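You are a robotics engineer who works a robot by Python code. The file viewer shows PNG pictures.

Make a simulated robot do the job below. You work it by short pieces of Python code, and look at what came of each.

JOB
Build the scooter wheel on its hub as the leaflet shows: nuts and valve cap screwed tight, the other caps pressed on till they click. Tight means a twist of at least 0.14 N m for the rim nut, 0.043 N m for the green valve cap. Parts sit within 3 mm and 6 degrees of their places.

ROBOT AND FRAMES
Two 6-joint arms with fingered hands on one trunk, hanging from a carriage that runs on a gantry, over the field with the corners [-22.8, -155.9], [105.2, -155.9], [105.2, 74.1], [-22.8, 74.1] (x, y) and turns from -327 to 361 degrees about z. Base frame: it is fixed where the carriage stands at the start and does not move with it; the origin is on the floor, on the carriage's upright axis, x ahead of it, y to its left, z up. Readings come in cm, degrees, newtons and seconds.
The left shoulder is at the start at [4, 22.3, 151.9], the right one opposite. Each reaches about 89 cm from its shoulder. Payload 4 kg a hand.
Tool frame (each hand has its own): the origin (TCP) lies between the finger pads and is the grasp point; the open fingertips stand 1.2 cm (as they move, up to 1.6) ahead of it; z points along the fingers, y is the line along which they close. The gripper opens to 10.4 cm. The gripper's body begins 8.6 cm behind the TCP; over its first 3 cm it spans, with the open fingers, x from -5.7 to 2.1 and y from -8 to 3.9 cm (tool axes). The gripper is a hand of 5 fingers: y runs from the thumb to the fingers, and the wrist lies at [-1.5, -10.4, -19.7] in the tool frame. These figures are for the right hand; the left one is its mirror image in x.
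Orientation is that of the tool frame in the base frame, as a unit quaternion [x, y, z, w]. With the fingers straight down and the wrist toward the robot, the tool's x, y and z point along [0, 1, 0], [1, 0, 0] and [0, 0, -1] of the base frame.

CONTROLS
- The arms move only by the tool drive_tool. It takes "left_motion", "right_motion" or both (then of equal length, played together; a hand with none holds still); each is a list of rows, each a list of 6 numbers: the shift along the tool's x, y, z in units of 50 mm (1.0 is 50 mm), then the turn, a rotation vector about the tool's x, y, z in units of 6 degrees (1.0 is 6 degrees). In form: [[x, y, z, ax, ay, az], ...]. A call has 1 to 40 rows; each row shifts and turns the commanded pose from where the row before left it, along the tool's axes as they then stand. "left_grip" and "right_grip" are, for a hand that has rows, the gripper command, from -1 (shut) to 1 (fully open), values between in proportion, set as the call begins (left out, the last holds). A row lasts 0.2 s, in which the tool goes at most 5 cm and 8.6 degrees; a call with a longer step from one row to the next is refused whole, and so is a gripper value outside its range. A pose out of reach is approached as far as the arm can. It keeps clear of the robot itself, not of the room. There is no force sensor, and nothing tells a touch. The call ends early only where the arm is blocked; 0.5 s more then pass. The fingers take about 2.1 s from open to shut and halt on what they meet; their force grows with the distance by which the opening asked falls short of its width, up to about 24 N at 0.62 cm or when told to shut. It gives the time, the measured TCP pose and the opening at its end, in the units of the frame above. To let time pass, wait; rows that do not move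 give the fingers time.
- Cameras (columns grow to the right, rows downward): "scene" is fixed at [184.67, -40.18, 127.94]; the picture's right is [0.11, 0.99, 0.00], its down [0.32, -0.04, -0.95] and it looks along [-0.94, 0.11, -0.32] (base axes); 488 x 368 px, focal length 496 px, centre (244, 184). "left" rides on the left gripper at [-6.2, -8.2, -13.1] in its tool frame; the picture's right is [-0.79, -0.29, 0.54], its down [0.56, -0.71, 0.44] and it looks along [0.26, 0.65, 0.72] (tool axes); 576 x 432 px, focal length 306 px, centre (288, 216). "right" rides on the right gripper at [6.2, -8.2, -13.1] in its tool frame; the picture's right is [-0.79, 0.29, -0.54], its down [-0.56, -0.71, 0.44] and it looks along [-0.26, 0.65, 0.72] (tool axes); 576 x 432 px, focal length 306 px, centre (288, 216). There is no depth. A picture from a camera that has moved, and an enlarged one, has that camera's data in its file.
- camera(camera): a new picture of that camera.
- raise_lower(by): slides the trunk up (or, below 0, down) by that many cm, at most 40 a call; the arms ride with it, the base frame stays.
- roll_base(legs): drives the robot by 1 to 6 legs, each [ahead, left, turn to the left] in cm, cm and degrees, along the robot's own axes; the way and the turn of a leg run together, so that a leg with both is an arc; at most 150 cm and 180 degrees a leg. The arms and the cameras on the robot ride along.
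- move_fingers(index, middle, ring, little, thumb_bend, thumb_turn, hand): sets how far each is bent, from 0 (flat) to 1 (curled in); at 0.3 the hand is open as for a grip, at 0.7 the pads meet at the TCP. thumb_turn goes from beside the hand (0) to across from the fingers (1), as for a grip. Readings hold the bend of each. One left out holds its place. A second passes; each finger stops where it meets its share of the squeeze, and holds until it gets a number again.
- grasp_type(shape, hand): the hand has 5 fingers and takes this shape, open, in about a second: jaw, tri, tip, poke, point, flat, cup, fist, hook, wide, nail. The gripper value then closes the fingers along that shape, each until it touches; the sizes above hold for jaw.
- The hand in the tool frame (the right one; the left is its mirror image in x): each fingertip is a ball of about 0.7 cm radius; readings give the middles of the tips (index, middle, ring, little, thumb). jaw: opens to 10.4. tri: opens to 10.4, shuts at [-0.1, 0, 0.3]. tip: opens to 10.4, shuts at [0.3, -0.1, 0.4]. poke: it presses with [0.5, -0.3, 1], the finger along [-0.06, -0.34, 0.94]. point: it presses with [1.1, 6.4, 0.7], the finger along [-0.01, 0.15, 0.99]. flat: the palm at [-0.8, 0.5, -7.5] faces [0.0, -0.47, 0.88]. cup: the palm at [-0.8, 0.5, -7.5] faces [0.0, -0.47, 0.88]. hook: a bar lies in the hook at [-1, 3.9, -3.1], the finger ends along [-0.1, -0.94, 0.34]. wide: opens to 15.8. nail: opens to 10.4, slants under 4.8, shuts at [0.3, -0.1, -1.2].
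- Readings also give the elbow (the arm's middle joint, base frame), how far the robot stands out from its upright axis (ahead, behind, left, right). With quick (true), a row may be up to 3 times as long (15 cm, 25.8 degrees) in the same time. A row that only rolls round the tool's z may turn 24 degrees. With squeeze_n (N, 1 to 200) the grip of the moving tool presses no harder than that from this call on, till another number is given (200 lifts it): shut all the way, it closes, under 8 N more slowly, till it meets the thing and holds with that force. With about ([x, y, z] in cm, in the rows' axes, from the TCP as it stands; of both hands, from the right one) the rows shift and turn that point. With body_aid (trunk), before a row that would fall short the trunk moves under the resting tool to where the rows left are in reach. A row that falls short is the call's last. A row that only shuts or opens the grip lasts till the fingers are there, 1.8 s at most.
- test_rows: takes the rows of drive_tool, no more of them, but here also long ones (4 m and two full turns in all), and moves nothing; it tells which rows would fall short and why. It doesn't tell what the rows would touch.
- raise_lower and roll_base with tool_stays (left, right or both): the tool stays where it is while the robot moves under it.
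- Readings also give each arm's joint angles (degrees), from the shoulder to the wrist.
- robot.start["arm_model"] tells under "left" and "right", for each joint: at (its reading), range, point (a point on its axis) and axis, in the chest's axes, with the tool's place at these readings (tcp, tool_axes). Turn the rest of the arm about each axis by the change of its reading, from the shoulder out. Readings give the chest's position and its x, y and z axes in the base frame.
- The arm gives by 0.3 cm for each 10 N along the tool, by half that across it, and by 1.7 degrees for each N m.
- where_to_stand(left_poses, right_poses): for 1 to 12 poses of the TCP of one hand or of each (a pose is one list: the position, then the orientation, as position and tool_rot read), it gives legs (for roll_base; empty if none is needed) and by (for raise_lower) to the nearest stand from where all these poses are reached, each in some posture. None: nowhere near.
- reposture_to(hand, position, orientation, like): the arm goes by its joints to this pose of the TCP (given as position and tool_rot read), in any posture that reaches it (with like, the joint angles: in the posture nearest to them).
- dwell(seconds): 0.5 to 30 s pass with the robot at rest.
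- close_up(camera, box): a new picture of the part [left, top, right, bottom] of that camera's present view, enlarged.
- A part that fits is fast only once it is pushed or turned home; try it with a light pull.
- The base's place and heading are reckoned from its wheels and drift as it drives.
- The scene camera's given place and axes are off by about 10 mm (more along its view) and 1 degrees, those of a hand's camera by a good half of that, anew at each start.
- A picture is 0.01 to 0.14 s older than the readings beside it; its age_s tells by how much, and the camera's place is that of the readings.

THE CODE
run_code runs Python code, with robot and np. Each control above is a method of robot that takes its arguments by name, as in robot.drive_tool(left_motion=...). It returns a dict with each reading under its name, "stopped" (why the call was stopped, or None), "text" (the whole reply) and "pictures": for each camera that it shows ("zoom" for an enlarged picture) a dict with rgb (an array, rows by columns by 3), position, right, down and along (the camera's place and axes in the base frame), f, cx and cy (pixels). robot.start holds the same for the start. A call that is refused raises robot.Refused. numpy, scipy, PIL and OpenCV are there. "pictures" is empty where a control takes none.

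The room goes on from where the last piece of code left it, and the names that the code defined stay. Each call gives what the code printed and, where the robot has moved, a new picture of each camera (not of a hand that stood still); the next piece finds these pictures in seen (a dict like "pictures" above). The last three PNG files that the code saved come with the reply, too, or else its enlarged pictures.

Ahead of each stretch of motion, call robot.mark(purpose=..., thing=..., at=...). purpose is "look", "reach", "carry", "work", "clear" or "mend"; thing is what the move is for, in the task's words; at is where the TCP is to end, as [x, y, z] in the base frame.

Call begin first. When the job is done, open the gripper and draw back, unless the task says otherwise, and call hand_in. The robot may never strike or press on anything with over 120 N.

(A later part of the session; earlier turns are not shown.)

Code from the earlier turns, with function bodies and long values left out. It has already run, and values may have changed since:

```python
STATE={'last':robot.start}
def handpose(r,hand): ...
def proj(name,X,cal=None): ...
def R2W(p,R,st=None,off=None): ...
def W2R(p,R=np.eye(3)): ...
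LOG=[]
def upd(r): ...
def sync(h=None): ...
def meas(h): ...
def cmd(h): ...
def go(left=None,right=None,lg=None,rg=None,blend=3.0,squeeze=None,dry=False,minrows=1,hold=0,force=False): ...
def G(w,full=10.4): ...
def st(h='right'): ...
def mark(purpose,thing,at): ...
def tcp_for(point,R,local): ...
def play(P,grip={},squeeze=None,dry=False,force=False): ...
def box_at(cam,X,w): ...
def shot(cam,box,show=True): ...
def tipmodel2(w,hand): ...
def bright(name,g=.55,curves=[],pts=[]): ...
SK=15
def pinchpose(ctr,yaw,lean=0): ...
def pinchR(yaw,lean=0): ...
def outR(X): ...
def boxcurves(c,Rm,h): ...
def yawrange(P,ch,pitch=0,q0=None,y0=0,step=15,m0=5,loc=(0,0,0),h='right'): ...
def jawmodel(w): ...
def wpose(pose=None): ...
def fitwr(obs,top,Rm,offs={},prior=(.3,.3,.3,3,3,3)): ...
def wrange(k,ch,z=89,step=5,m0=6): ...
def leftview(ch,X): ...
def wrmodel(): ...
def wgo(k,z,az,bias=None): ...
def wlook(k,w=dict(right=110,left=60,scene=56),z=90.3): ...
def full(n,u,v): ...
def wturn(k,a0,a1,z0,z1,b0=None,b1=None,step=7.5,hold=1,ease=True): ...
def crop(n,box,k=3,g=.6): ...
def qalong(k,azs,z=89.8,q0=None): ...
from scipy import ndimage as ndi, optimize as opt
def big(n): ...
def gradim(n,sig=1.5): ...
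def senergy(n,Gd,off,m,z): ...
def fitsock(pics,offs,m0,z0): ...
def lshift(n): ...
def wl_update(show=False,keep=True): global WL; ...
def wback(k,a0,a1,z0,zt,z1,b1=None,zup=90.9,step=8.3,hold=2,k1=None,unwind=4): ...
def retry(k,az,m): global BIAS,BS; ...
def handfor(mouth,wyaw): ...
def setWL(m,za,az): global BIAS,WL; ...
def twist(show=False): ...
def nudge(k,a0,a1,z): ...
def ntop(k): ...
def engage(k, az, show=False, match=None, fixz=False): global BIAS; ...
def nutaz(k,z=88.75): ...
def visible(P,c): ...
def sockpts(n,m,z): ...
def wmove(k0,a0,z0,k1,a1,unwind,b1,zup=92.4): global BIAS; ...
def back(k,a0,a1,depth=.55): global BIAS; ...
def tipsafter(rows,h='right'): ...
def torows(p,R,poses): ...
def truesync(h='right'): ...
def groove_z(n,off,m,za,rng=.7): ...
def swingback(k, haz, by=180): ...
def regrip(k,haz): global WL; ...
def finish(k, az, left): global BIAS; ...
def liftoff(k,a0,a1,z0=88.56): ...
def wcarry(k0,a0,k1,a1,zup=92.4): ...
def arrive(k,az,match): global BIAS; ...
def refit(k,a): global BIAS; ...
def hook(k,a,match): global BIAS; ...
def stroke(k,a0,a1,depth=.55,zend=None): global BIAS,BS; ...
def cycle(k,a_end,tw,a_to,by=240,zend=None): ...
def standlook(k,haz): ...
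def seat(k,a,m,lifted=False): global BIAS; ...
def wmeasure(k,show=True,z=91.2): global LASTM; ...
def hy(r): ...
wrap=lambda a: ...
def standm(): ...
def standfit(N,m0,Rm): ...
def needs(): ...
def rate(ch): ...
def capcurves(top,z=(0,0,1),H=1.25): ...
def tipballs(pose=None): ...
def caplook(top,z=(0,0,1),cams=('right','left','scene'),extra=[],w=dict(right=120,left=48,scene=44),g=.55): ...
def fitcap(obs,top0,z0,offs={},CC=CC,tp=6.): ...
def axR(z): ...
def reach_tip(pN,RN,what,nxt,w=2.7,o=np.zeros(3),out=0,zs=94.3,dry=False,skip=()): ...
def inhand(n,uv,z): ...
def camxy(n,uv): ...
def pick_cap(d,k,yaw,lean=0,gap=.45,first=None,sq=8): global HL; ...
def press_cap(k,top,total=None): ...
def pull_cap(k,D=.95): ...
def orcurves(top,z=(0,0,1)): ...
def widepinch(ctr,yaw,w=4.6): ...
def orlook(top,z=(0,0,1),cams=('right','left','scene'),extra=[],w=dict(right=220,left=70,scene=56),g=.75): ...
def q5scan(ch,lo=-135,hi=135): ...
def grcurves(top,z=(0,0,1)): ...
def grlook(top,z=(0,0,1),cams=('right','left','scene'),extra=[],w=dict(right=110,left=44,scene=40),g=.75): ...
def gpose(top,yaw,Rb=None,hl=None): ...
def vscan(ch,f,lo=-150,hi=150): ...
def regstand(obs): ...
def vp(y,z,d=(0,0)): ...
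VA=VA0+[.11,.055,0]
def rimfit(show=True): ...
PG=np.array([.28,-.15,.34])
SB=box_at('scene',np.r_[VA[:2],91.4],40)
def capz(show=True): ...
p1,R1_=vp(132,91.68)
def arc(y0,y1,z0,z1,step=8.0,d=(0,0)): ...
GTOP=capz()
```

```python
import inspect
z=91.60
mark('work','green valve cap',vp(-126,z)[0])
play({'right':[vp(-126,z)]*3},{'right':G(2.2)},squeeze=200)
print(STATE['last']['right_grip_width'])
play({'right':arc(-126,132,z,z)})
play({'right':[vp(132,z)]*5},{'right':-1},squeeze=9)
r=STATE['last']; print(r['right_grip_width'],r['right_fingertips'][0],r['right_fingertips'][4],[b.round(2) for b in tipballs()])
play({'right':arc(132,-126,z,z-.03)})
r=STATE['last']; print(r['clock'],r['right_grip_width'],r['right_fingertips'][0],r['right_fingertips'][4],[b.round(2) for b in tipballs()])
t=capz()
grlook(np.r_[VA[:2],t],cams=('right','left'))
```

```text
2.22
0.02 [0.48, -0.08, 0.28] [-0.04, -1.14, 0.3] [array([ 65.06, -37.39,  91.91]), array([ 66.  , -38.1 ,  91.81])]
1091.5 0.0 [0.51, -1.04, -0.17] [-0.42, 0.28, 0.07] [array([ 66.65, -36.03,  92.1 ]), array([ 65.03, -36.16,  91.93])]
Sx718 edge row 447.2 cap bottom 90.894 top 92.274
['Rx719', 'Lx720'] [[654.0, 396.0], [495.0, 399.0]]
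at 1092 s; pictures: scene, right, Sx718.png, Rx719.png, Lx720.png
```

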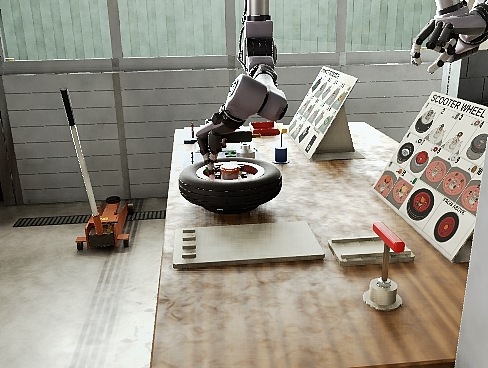

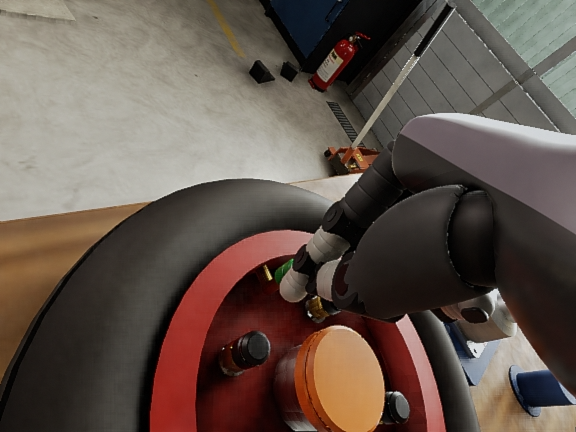

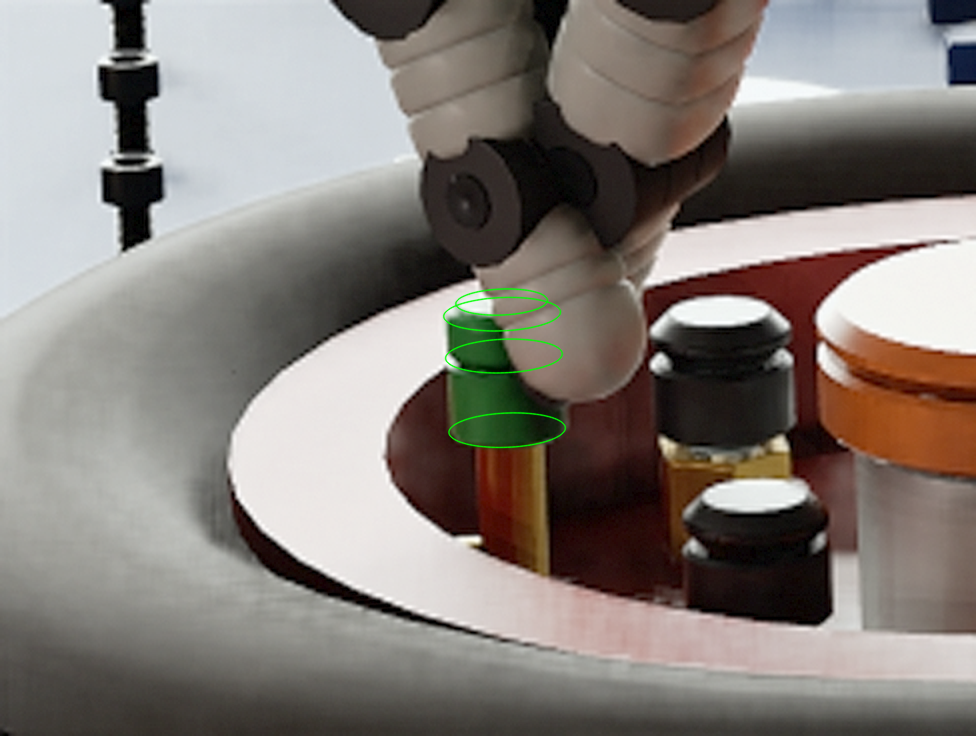

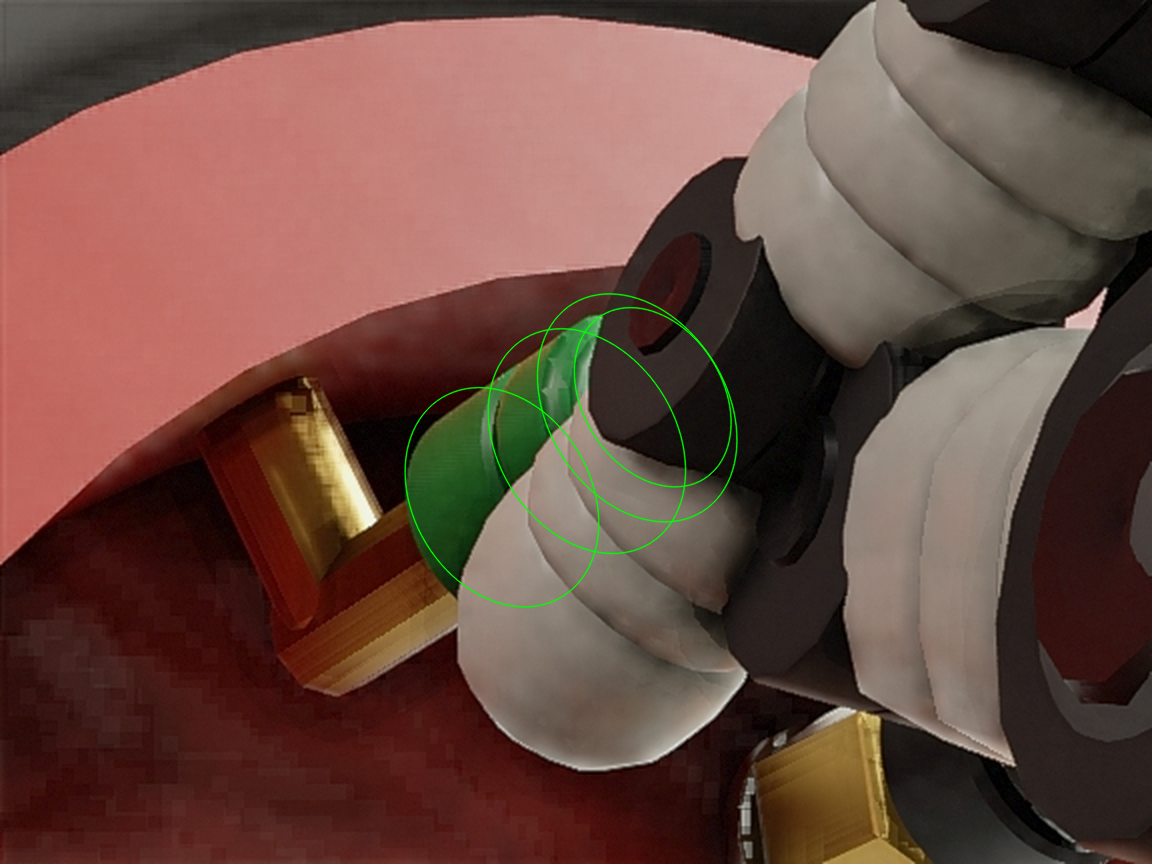

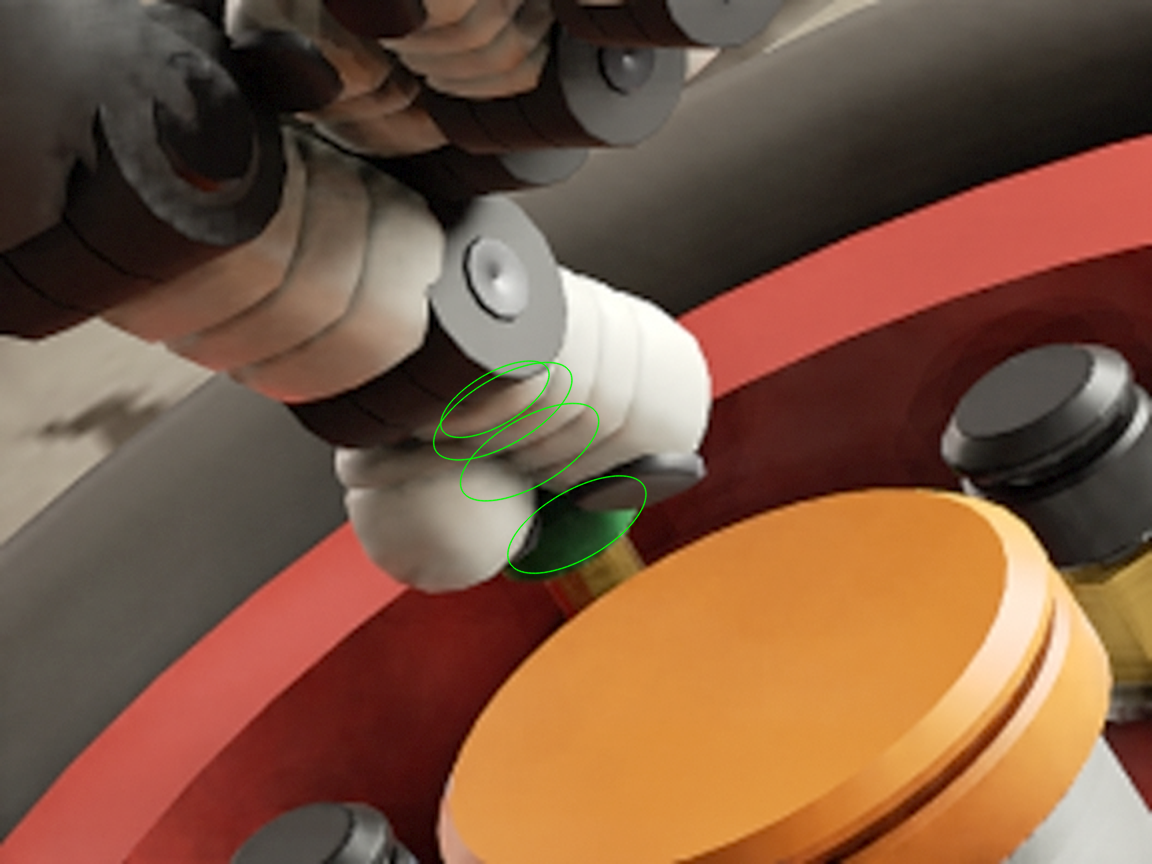

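```python
from scipy.spatial.transform import Rotation as Rot
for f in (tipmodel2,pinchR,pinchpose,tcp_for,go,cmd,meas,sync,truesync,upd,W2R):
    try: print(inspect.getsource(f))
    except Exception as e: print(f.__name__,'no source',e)
pc,Rc=cmd('right'); pm,Rm=meas('right')
print('cmd',pc.round(3),'meas',pm.round(3),'d',(pm-pc).round(3),'rot',np.degrees(Rot.from_matrix(Rm@Rc.T).as_rotvec()).round(2))
print(STATE['last']['right_bend'],STATE['last']['right_fingertips'])
rimfit()
```

```text
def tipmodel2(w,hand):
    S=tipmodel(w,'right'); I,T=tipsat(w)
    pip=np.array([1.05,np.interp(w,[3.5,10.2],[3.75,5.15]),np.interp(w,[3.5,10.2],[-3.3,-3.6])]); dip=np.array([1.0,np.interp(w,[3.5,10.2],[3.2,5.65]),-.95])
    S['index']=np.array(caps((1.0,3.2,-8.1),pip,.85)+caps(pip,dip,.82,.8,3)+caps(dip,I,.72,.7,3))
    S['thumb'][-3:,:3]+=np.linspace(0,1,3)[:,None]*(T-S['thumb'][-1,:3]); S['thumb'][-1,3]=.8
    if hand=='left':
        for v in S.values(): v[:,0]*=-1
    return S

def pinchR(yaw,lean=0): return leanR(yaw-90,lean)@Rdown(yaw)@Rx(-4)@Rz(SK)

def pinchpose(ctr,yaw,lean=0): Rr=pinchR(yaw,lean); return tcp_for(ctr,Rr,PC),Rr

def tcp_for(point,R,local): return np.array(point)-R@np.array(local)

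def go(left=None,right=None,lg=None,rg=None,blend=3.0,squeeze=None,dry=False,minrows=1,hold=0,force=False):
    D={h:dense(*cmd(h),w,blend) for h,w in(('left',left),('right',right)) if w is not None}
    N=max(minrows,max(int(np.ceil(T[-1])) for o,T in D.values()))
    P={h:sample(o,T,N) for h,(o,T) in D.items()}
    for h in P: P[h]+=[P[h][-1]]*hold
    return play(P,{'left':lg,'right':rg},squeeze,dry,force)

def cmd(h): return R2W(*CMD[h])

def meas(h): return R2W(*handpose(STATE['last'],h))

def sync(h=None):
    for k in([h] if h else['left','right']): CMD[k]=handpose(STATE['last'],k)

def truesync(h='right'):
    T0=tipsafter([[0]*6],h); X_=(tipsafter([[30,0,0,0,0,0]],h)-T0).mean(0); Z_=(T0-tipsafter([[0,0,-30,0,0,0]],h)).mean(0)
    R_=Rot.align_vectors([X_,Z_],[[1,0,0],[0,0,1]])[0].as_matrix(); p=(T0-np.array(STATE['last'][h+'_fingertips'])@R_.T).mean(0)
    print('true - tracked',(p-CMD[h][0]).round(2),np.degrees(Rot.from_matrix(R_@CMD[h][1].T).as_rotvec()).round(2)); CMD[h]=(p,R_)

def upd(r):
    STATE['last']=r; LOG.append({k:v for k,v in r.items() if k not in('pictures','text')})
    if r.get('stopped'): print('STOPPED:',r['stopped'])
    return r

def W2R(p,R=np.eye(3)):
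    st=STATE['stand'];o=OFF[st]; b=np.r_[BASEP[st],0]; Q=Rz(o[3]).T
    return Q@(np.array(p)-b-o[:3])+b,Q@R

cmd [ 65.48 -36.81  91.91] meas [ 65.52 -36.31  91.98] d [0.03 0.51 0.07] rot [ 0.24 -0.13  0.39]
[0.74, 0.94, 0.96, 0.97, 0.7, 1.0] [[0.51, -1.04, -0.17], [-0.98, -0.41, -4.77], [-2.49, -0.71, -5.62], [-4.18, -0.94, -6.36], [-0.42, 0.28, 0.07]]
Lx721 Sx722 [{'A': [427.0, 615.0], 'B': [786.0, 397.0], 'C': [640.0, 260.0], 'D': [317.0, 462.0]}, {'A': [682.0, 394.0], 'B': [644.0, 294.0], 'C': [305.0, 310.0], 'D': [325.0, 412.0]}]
at 1092 s; pictures: Lx721.png, Sx722.png
```

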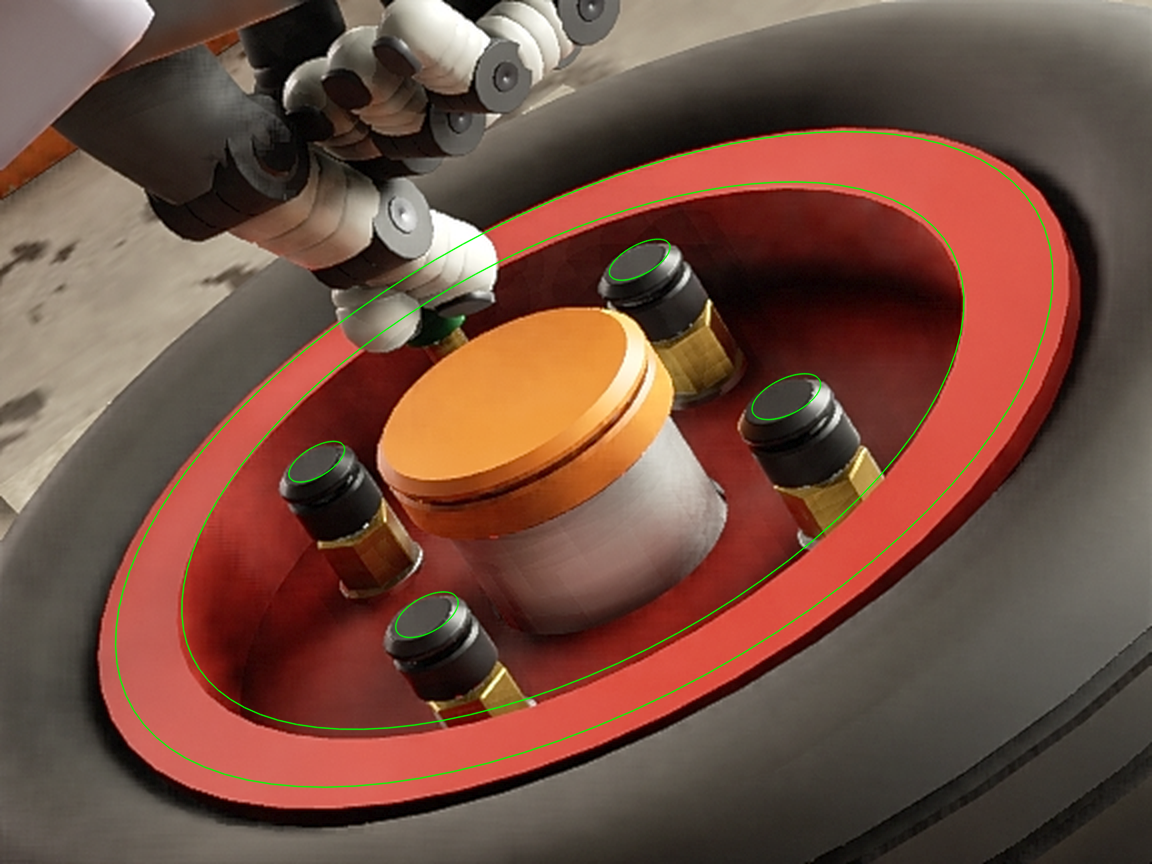

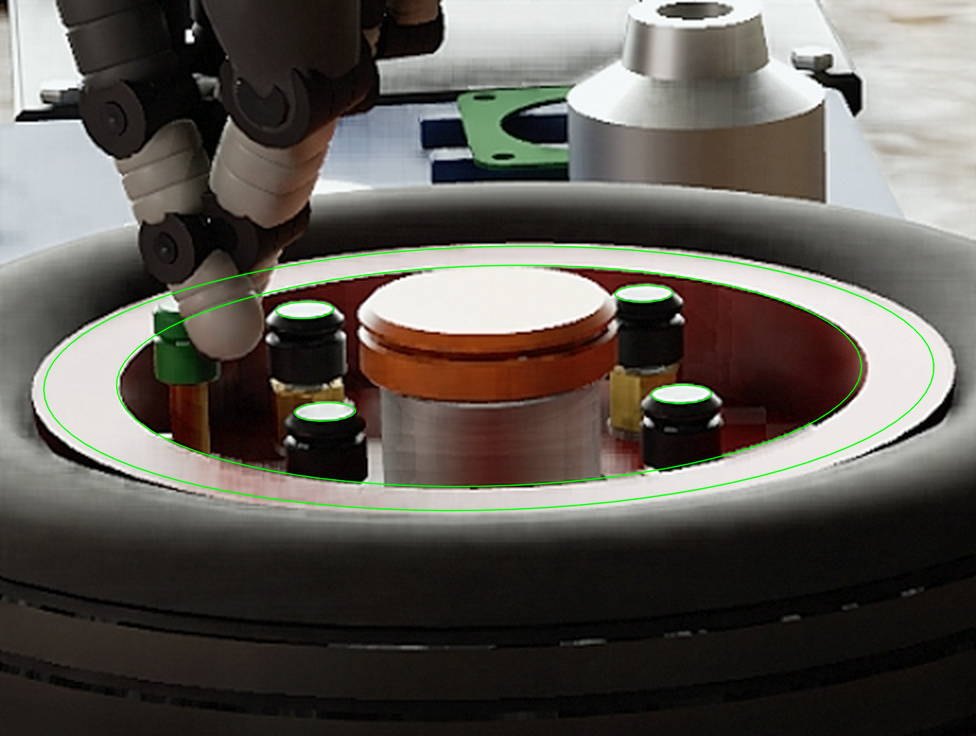

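```python
print('SK',SK,'PG',PG)
for i in range(-16,0):
    L=LOG[i]
    p,R_=R2W(*handpose(L,'right')); T=np.array(L['right_fingertips'])
    a,b=p+R_@T[0],p+R_@T[4]; 
    yv=R_[:,1]; yaw=np.degrees(np.arctan2(yv[1],yv[0]))
    pg=p+R_@np.array(PG)
    print(i,L['clock'],'w',L['right_grip_width'],'ydir %.0f'%yaw,'PG-VA',(pg-np.r_[VA[:2],0]).round(2),'I',T[0],'T',T[4],'mid-VA',((a+b)/2-np.r_[VA[:2],0]).round(2),'zI,zT',a[2].round(2),b[2].round(2),L['right_joint angles'])
tri=[(L['right_grip_width'],L['right_fingertips']) for L in LOG if L.get('right_shape')=='tri' and L['right_grip_width']<3.2]
print(len(tri))
seenw=set()
for w,T in sorted(tri):
    k=round(w*5)
    if k in seenw: continue
    seenw.add(k); print(w,T[0],T[1],T[4],T[2])
tri=[(L['left_grip_width'],L['left_fingertips']) for L in LOG if L.get('left_shape')=='tri' and L['left_grip_width']<3.2]
seenw=set()
for w,T in sorted(tri):
    k=round(w*5)
    if k in seenw: continue
    seenw.add(k); print('L',w,T[0],T[1],T[4],T[2])
```

```text
SK 15 PG [ 0.28 -0.15  0.34]
-16 1050.6 w 0.48 ydir 138 PG-VA [30.51 24.91 96.96] I [0.55 0.81 0.44] T [-0.14 -1.18  0.29] mid-VA [30.59 24.94 96.93] zI,zT 96.91 96.96 [-9.4, 38.2, 0.0, 96.7, 75.6, -102.5, -117.3]
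-15 1052.6 w 0.48 ydir 120 PG-VA [ 0.28 -0.99 96.96] I [0.55 0.81 0.44] T [-0.14 -1.18  0.29] mid-VA [ 0.36 -0.98 96.93] zI,zT 96.91 96.96 [-9.3, 38.2, 0.0, 96.7, 75.5, -102.6, -117.1]
-14 1054.8 w 0.4 ydir 120 PG-VA [ 0.08  0.01 92.86] I [0.63 0.9  0.56] T [ 0.   -1.06  0.25] mid-VA [ 0.02  0.06 92.79] zI,zT 92.69 92.9 [-7.0, 31.7, 0.0, 89.3, 67.8, -102.5, -122.9]
-13 1055.7 w 0.41 ydir 120 PG-VA [ 0.05  0.02 92.05] I [0.58 0.75 0.43] T [ 0.06 -1.04  0.19] mid-VA [ 0.02  0.   92.07] zI,zT 92.0 92.15 [-6.3, 30.8, 0.0, 87.4, 66.6, -102.2, -124.4]
-12 1057.0 w 0.59 ydir 120 PG-VA [-0.02 -0.12 92.08] I [0.68 0.59 0.33] T [-0.1  -0.92  0.18] mid-VA [-0.02 -0.15 92.16] zI,zT 92.11 92.21 [-6.3, 30.6, 0.0, 87.3, 66.4, -102.2, -124.5]
-11 1058.3 w 0.42 ydir 120 PG-VA [-0.09 -0.32 91.9 ] I [0.58 0.5  0.4 ] T [ 0.06 -1.01  0.24] mid-VA [-0.07 -0.43 91.91] zI,zT 91.87 91.95 [-6.4, 30.8, 0.0, 87.2, 66.5, -102.2, -124.5]
-10 1059.6 w 2.21 ydir 120 PG-VA [-0.07  0.02 91.97] I [0.67 1.69 0.37] T [-0.08 -1.91  0.3 ] mid-VA [-0.1   0.05 91.97] zI,zT 92.04 91.91 [-6.4, 30.6, 0.0, 87.3, 66.4, -102.1, -124.5]
-9 1061.7 w 2.42 ydir 117 PG-VA [-0.15 -0.13 91.75] I [0.69 1.72 0.4 ] T [-0.08 -1.91  0.3 ] mid-VA [-0.19 -0.09 91.75] zI,zT 91.83 91.66 [-4.4, 28.9, 0.0, 85.3, 63.5, -104.2, -119.9]
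-8 1062.2 w 2.42 ydir 117 PG-VA [ 0.03 -0.04 91.75] I [0.69 1.72 0.4 ] T [-0.08 -1.91  0.3 ] mid-VA [-0.01  0.   91.75] zI,zT 91.82 91.67 [-4.3, 28.8, 0.0, 85.3, 63.3, -104.2, -119.8]
-7 1064.4 w 1.06 ydir 117 PG-VA [ 0.   -0.07 91.73] I [0.62 0.89 0.42] T [ 0.02 -1.3   0.28] mid-VA [-0.01 -0.13 91.72] zI,zT 91.73 91.71 [-4.3, 28.8, 0.0, 85.3, 63.4, -104.2, -119.9]
-6 1067.7 w 0.85 ydir 25 PG-VA [ 0.11  0.02 91.62] I [0.62 0.89 0.42] T [ 0.02 -1.3   0.28] mid-VA [ 0.04  0.04 91.61] zI,zT 91.62 91.59 [-36.6, 36.1, 0.0, 106.2, 55.8, -29.6, -34.6]
-5 1072.6 w 0.89 ydir -141 PG-VA [-0.09  0.1  91.65] I [0.62 0.89 0.42] T [ 0.02 -1.3   0.28] mid-VA [-0.02  0.1  91.64] zI,zT 91.65 91.63 [-6.0, 0.6, 0.0, 84.0, -27.6, -108.0, 137.0]
-4 1074.4 w 2.22 ydir -141 PG-VA [-0.09  0.11 91.63] I [0.72 1.84 0.38] T [-0.01 -1.87  0.29] mid-VA [-0.14 -0.04 91.65] zI,zT 91.73 91.56 [-6.0, 0.6, 0.0, 84.0, -27.6, -108.0, 136.9]
-3 1081.9 w 2.23 ydir 117 PG-VA [-0.01  0.05 91.65] I [0.72 1.84 0.38] T [-0.01 -1.87  0.29] mid-VA [-0.13  0.13 91.67] zI,zT 91.76 91.57 [-4.3, 28.8, 0.0, 85.0, 63.5, -104.2, -119.9]
-2 1084.2 w 0.02 ydir 117 PG-VA [-0.49 -0.4  91.84] I [ 0.48 -0.08  0.28] T [-0.04 -1.14  0.3 ] mid-VA [-0.23 -0.79 91.86] zI,zT 91.91 91.81 [-4.7, 29.3, 0.0, 85.5, 63.8, -104.2, -119.8]
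-1 1091.5 w 0.0 ydir -141 PG-VA [ 0.04  0.51 91.64] I [ 0.51 -1.04 -0.17] T [-0.42  0.28  0.07] mid-VA [ 0.08  0.86 92.01] zI,zT 92.1 91.93 [-6.1, 0.4, 0.0, 84.5, -27.6, -108.1, 136.5]
25
0.0 [0.61, 0.38, 0.42] [-0.97, 0.32, 0.39] [0.07, -0.76, 0.3] [-2.63, -0.45, -6.61]
0.66 [0.5, 0.9, 0.28] [-1.02, 0.54, 0.26] [0.02, -1.0, 0.14] [-2.71, -0.43, -6.57]
1.04 [0.67, 1.3, 0.47] [-1.0, 0.7, 0.25] [-0.06, -1.5, 0.3] [-2.67, -0.51, -6.23]
1.17 [0.63, 1.24, 0.28] [-0.98, 1.21, 0.31] [0.01, -1.23, 0.25] [-2.69, -0.43, -6.57]
1.57 [0.72, 1.45, 0.33] [-1.0, 1.34, 0.47] [0.02, -1.48, 0.23] [-2.64, -0.73, -5.62]
2.47 [0.73, 2.08, 0.41] [-0.94, 1.38, 0.36] [-0.01, -2.17, 0.37] [-2.67, -0.51, -6.23]
2.8 [0.72, 2.2, 0.43] [-1.06, 1.44, 0.32] [-0.01, -2.17, 0.37] [-2.67, -0.51, -6.23]
2.91 [0.64, 2.22, 0.44] [-1.06, 2.17, 0.45] [-0.03, -2.3, 0.23] [-2.59, -0.68, -5.57]
L 0.92 [-0.6, 1.15, 0.38] [0.97, 1.2, 0.45] [0.06, -1.27, 0.32] [2.68, -0.39, -6.56]
L 2.86 [-0.75, 2.15, 0.39] [1.0, 2.14, 0.38] [0.01, -2.24, 0.26] [2.57, -0.68, -5.54]
L 2.97 [-0.75, 2.15, 0.39] [1.0, 2.14, 0.38] [0.01, -2.24, 0.26] [2.57, -0.68, -5.54]
L 3.1 [-0.79, 2.27, 0.48] [1.0, 2.2, 0.42] [0.01, -2.39, 0.31] [2.58, -0.68, -5.49]
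at 1092 s; pictures: none, as the robot has not moved
```

```python
pc,Rc=cmd('right')
P=[(pc+np.array(d),Rc) for d in [(0.02,.35,.08),(0.04,.7,.2),(0.04,.85,.6),(0.04,.85,1.3),(0.04,.7,2.2),(0.03,.4,2.9),(0.02,.2,3.1)]]
mark('mend','green valve cap',P[-1][0])
play({'right':P})
r=STATE['last']; print(r['right_grip_width'],r['right_fingertips'],(meas('right')[0]-cmd('right')[0]).round(2))
t=capz(); grlook(np.r_[VA[:2],t],cams=('right','left'))
```

```text
0.0 [[0.5, -0.67, 0.03], [-0.98, -0.41, -4.77], [-2.65, -0.69, -5.51], [-4.23, -0.84, -6.21], [-0.24, 0.39, 0.02]] [0.   0.06 0.18]
Sx723 edge row 447.1 cap bottom 90.896 top 92.276
['Rx724', 'Lx725'] [[642.0, 398.0], [471.0, 412.0]]
at 1094 s; pictures: scene, right, Sx723.png, Rx724.png, Lx725.png
```

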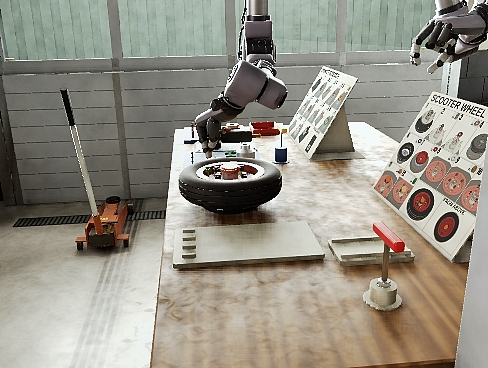

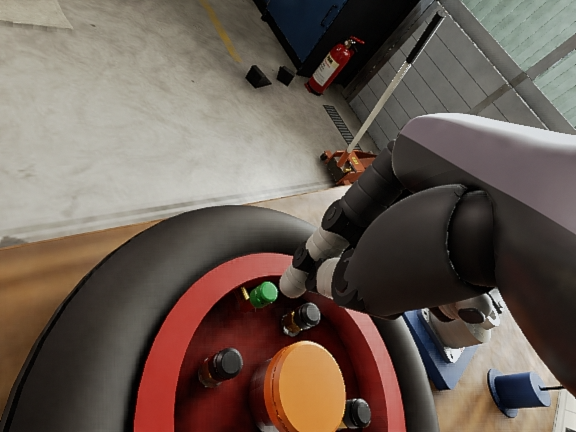

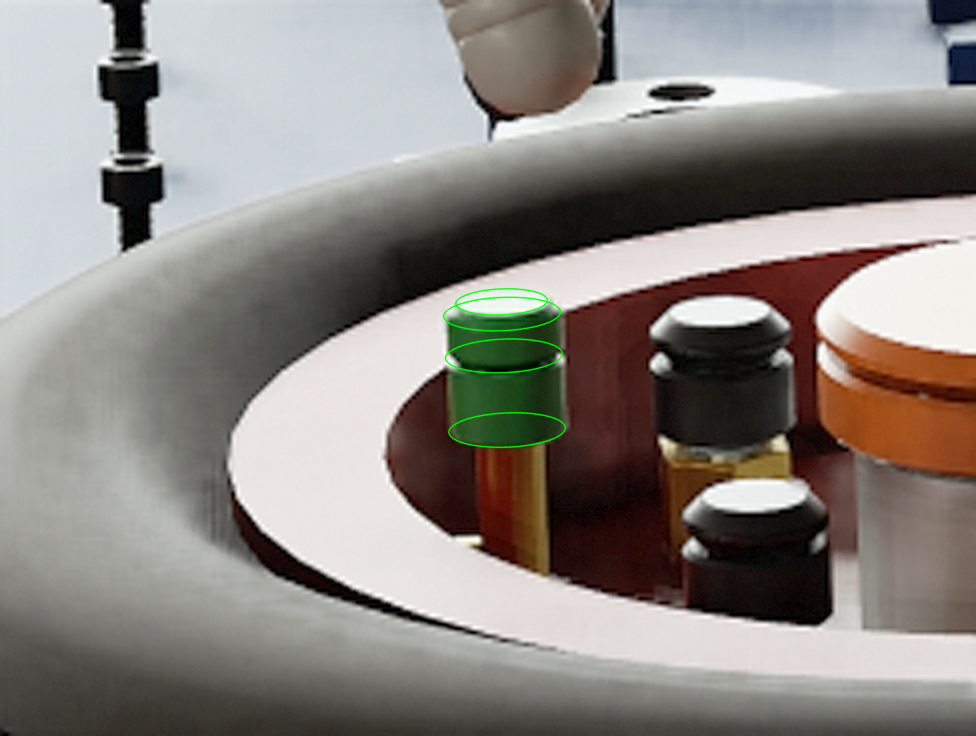

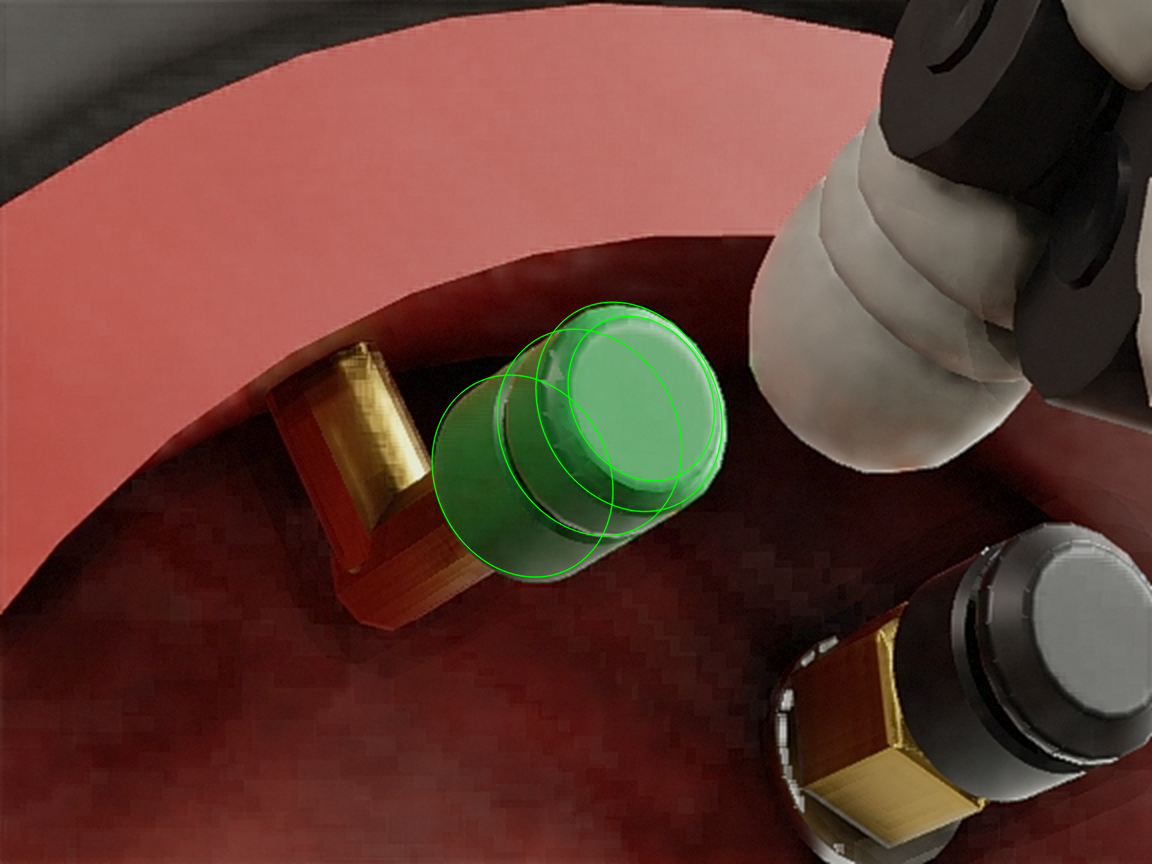

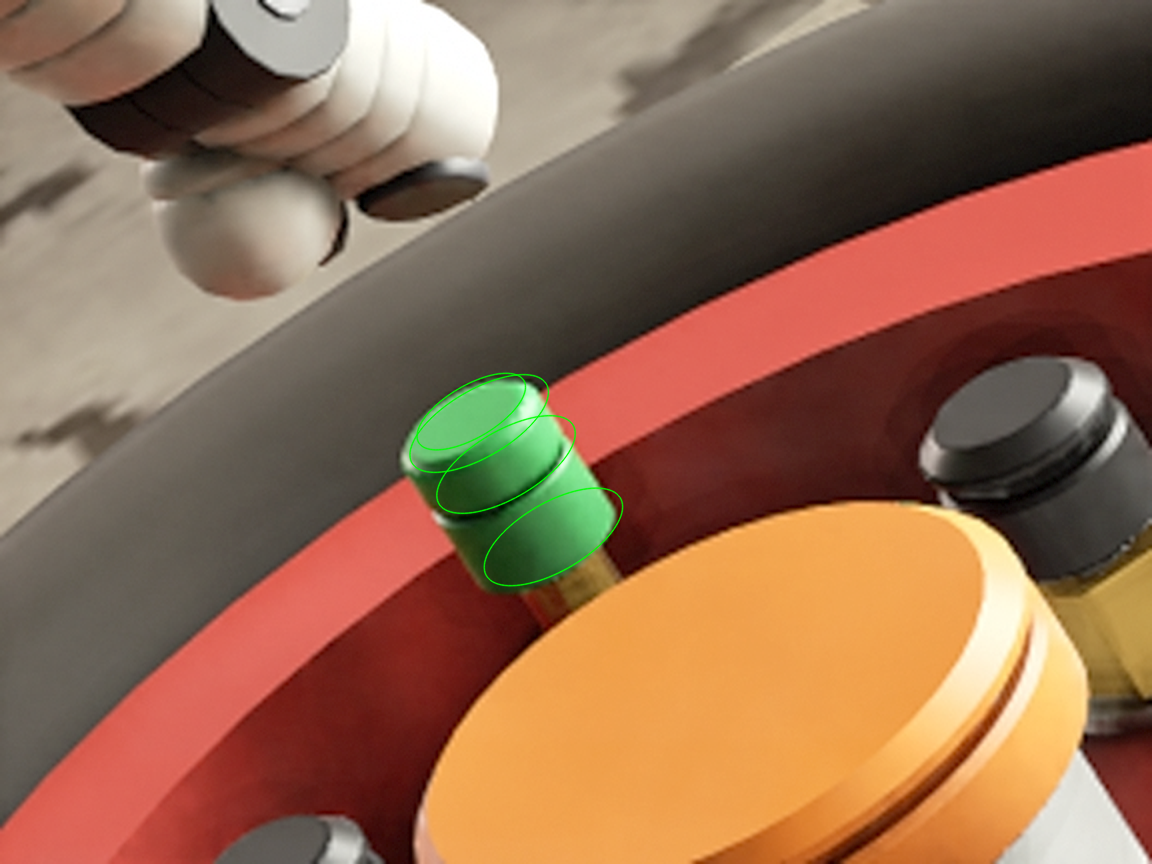

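```python
PG3=np.array([-.19,.12,.33])
def vp(y,z,d=(0,0)): Rr=pinchR(y,0); return tcp_for(np.r_[VA[:2]+np.array(d),z],Rr,PG3),Rr
def tri_rep(tag=''):
    r=STATE['last']; p,R_=meas('right'); T=np.array(r['right_fingertips']); B=[p+R_@T[i] for i in(0,1,4)]
    pc,Rc=cmd('right')
    print(tag,r['clock'],'w',r['right_grip_width'],'I',T[0],'M',T[1],'T',T[4],'| dist to axis',[np.linalg.norm(b[:2]-VA[:2]).round(2) for b in B],'z',[b[2].round(2) for b in B],
      '| meas-cmd',(p-pc).round(2),'rot',np.degrees(Rot.from_matrix(R_@Rc.T).as_rotvec()).round(2),'axis in tool',(R_.T@(np.r_[VA[:2],np.mean([b[2] for b in B])]-p)).round(2))
pc,Rc=cmd('right')
A=arc(-126,132,94.9,93.6)
p0=A[0][0]; n=len(A)
A=[(p+(pc-p0)*max(0,1-(i+1)/8),R_) for i,(p,R_) in enumerate(A)]
play({'right':A},dry=True)
mark('mend','green valve cap',vp(132,91.6)[0])
upd(robot.grasp_type(shape='tri',hand='right'))
play({'right':A},{'right':G(2.0)},squeeze=200)
tri_rep()
grlook(np.r_[VA[:2],92.276],cams=('right','left'))
```

```text
right 35 {'err': 0, 'jump': np.float64(12.9), 'margin': array([24., 20., 32., 79.,  3., 40.]), 'q': array([  -6.,   32.,   90.,   67., -105., -117.])}
 1104.8 w 1.89 I [0.73 1.68 0.41] M [-1.08  1.73  0.42] T [ 0.02 -1.82  0.29] | dist to axis [np.float64(1.81), np.float64(1.84), np.float64(1.95)] z [np.float64(93.58), np.float64(93.54), np.float64(93.45)] | meas-cmd [ 0.   -0.   -0.06] rot [ 0.06 -0.07 -0.2 ] axis in tool [-0.19  0.12  0.34]
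['Rx726', 'Lx727'] [[656.0, 386.0], [471.0, 411.0]]
at 1105 s; pictures: scene, right, Rx726.png, Lx727.png
```

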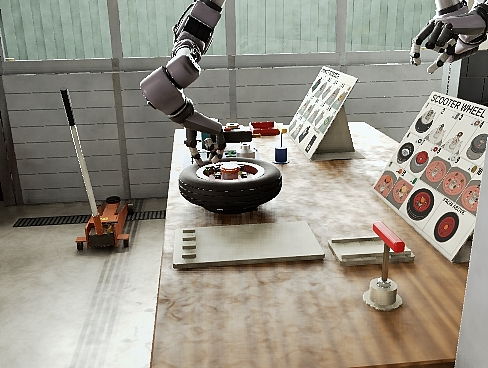

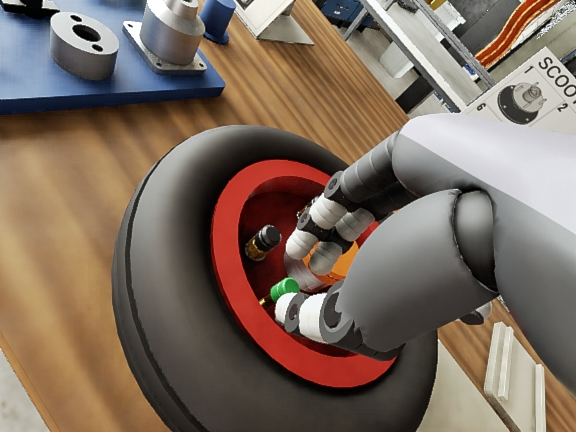

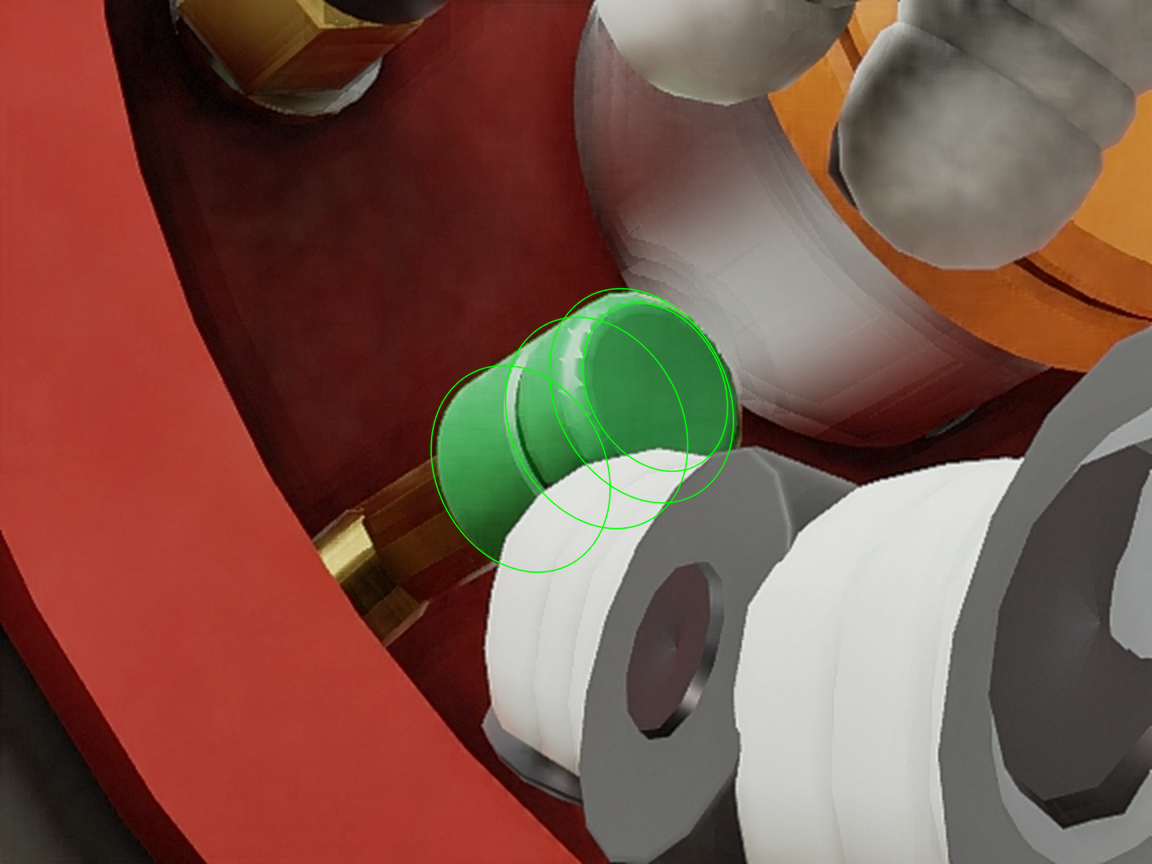

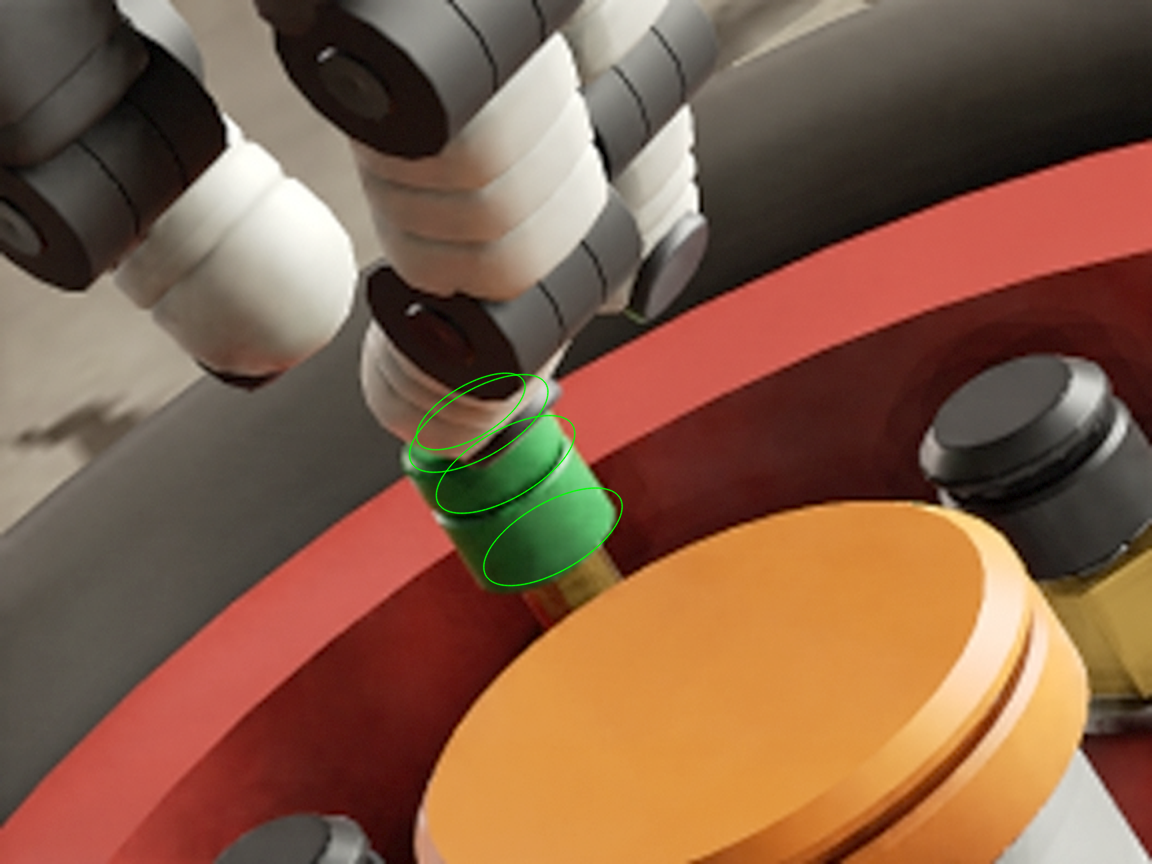

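```python
z=91.64
mark('reach','green valve cap',vp(132,z)[0])
play({'right':[vp(132,zz) for zz in (93.2,92.6,92.05,91.75,z)]})
tri_rep('down')
play({'right':[vp(132,z)]*5},{'right':-1},squeeze=6)
tri_rep('shut')
grlook(np.r_[VA[:2],92.276],cams=('right','left','scene'))
```

```text
down 1106.1 w 1.89 I [0.73 1.68 0.41] M [-1.08  1.73  0.42] T [ 0.02 -1.82  0.29] | dist to axis [np.float64(1.81), np.float64(1.86), np.float64(1.94)] z [np.float64(91.76), np.float64(91.72), np.float64(91.63)] | meas-cmd [0.01 0.02 0.08] rot [ 0.05 -0.07 -0.23] axis in tool [-0.17  0.11  0.34]
shut 1108.3 w 0.13 I [ 0.46 -0.31  0.18] M [-1.06  0.35  0.19] T [-0.18 -0.68  0.17] | dist to axis [np.float64(1.01), np.float64(1.09), np.float64(1.28)] z [np.float64(91.98), np.float64(91.99), np.float64(91.96)] | meas-cmd [ 0.38 -0.32  0.21] rot [ 0.11 -0.29 -0.1 ] axis in tool [0.   0.59 0.24]
['Rx728', 'Lx729', 'Sx730'] [[660.0, 376.0], [466.0, 420.0], [502.0, 326.0]]
at 1108 s; pictures: scene, right, Rx728.png, Lx729.png, Sx730.png
```

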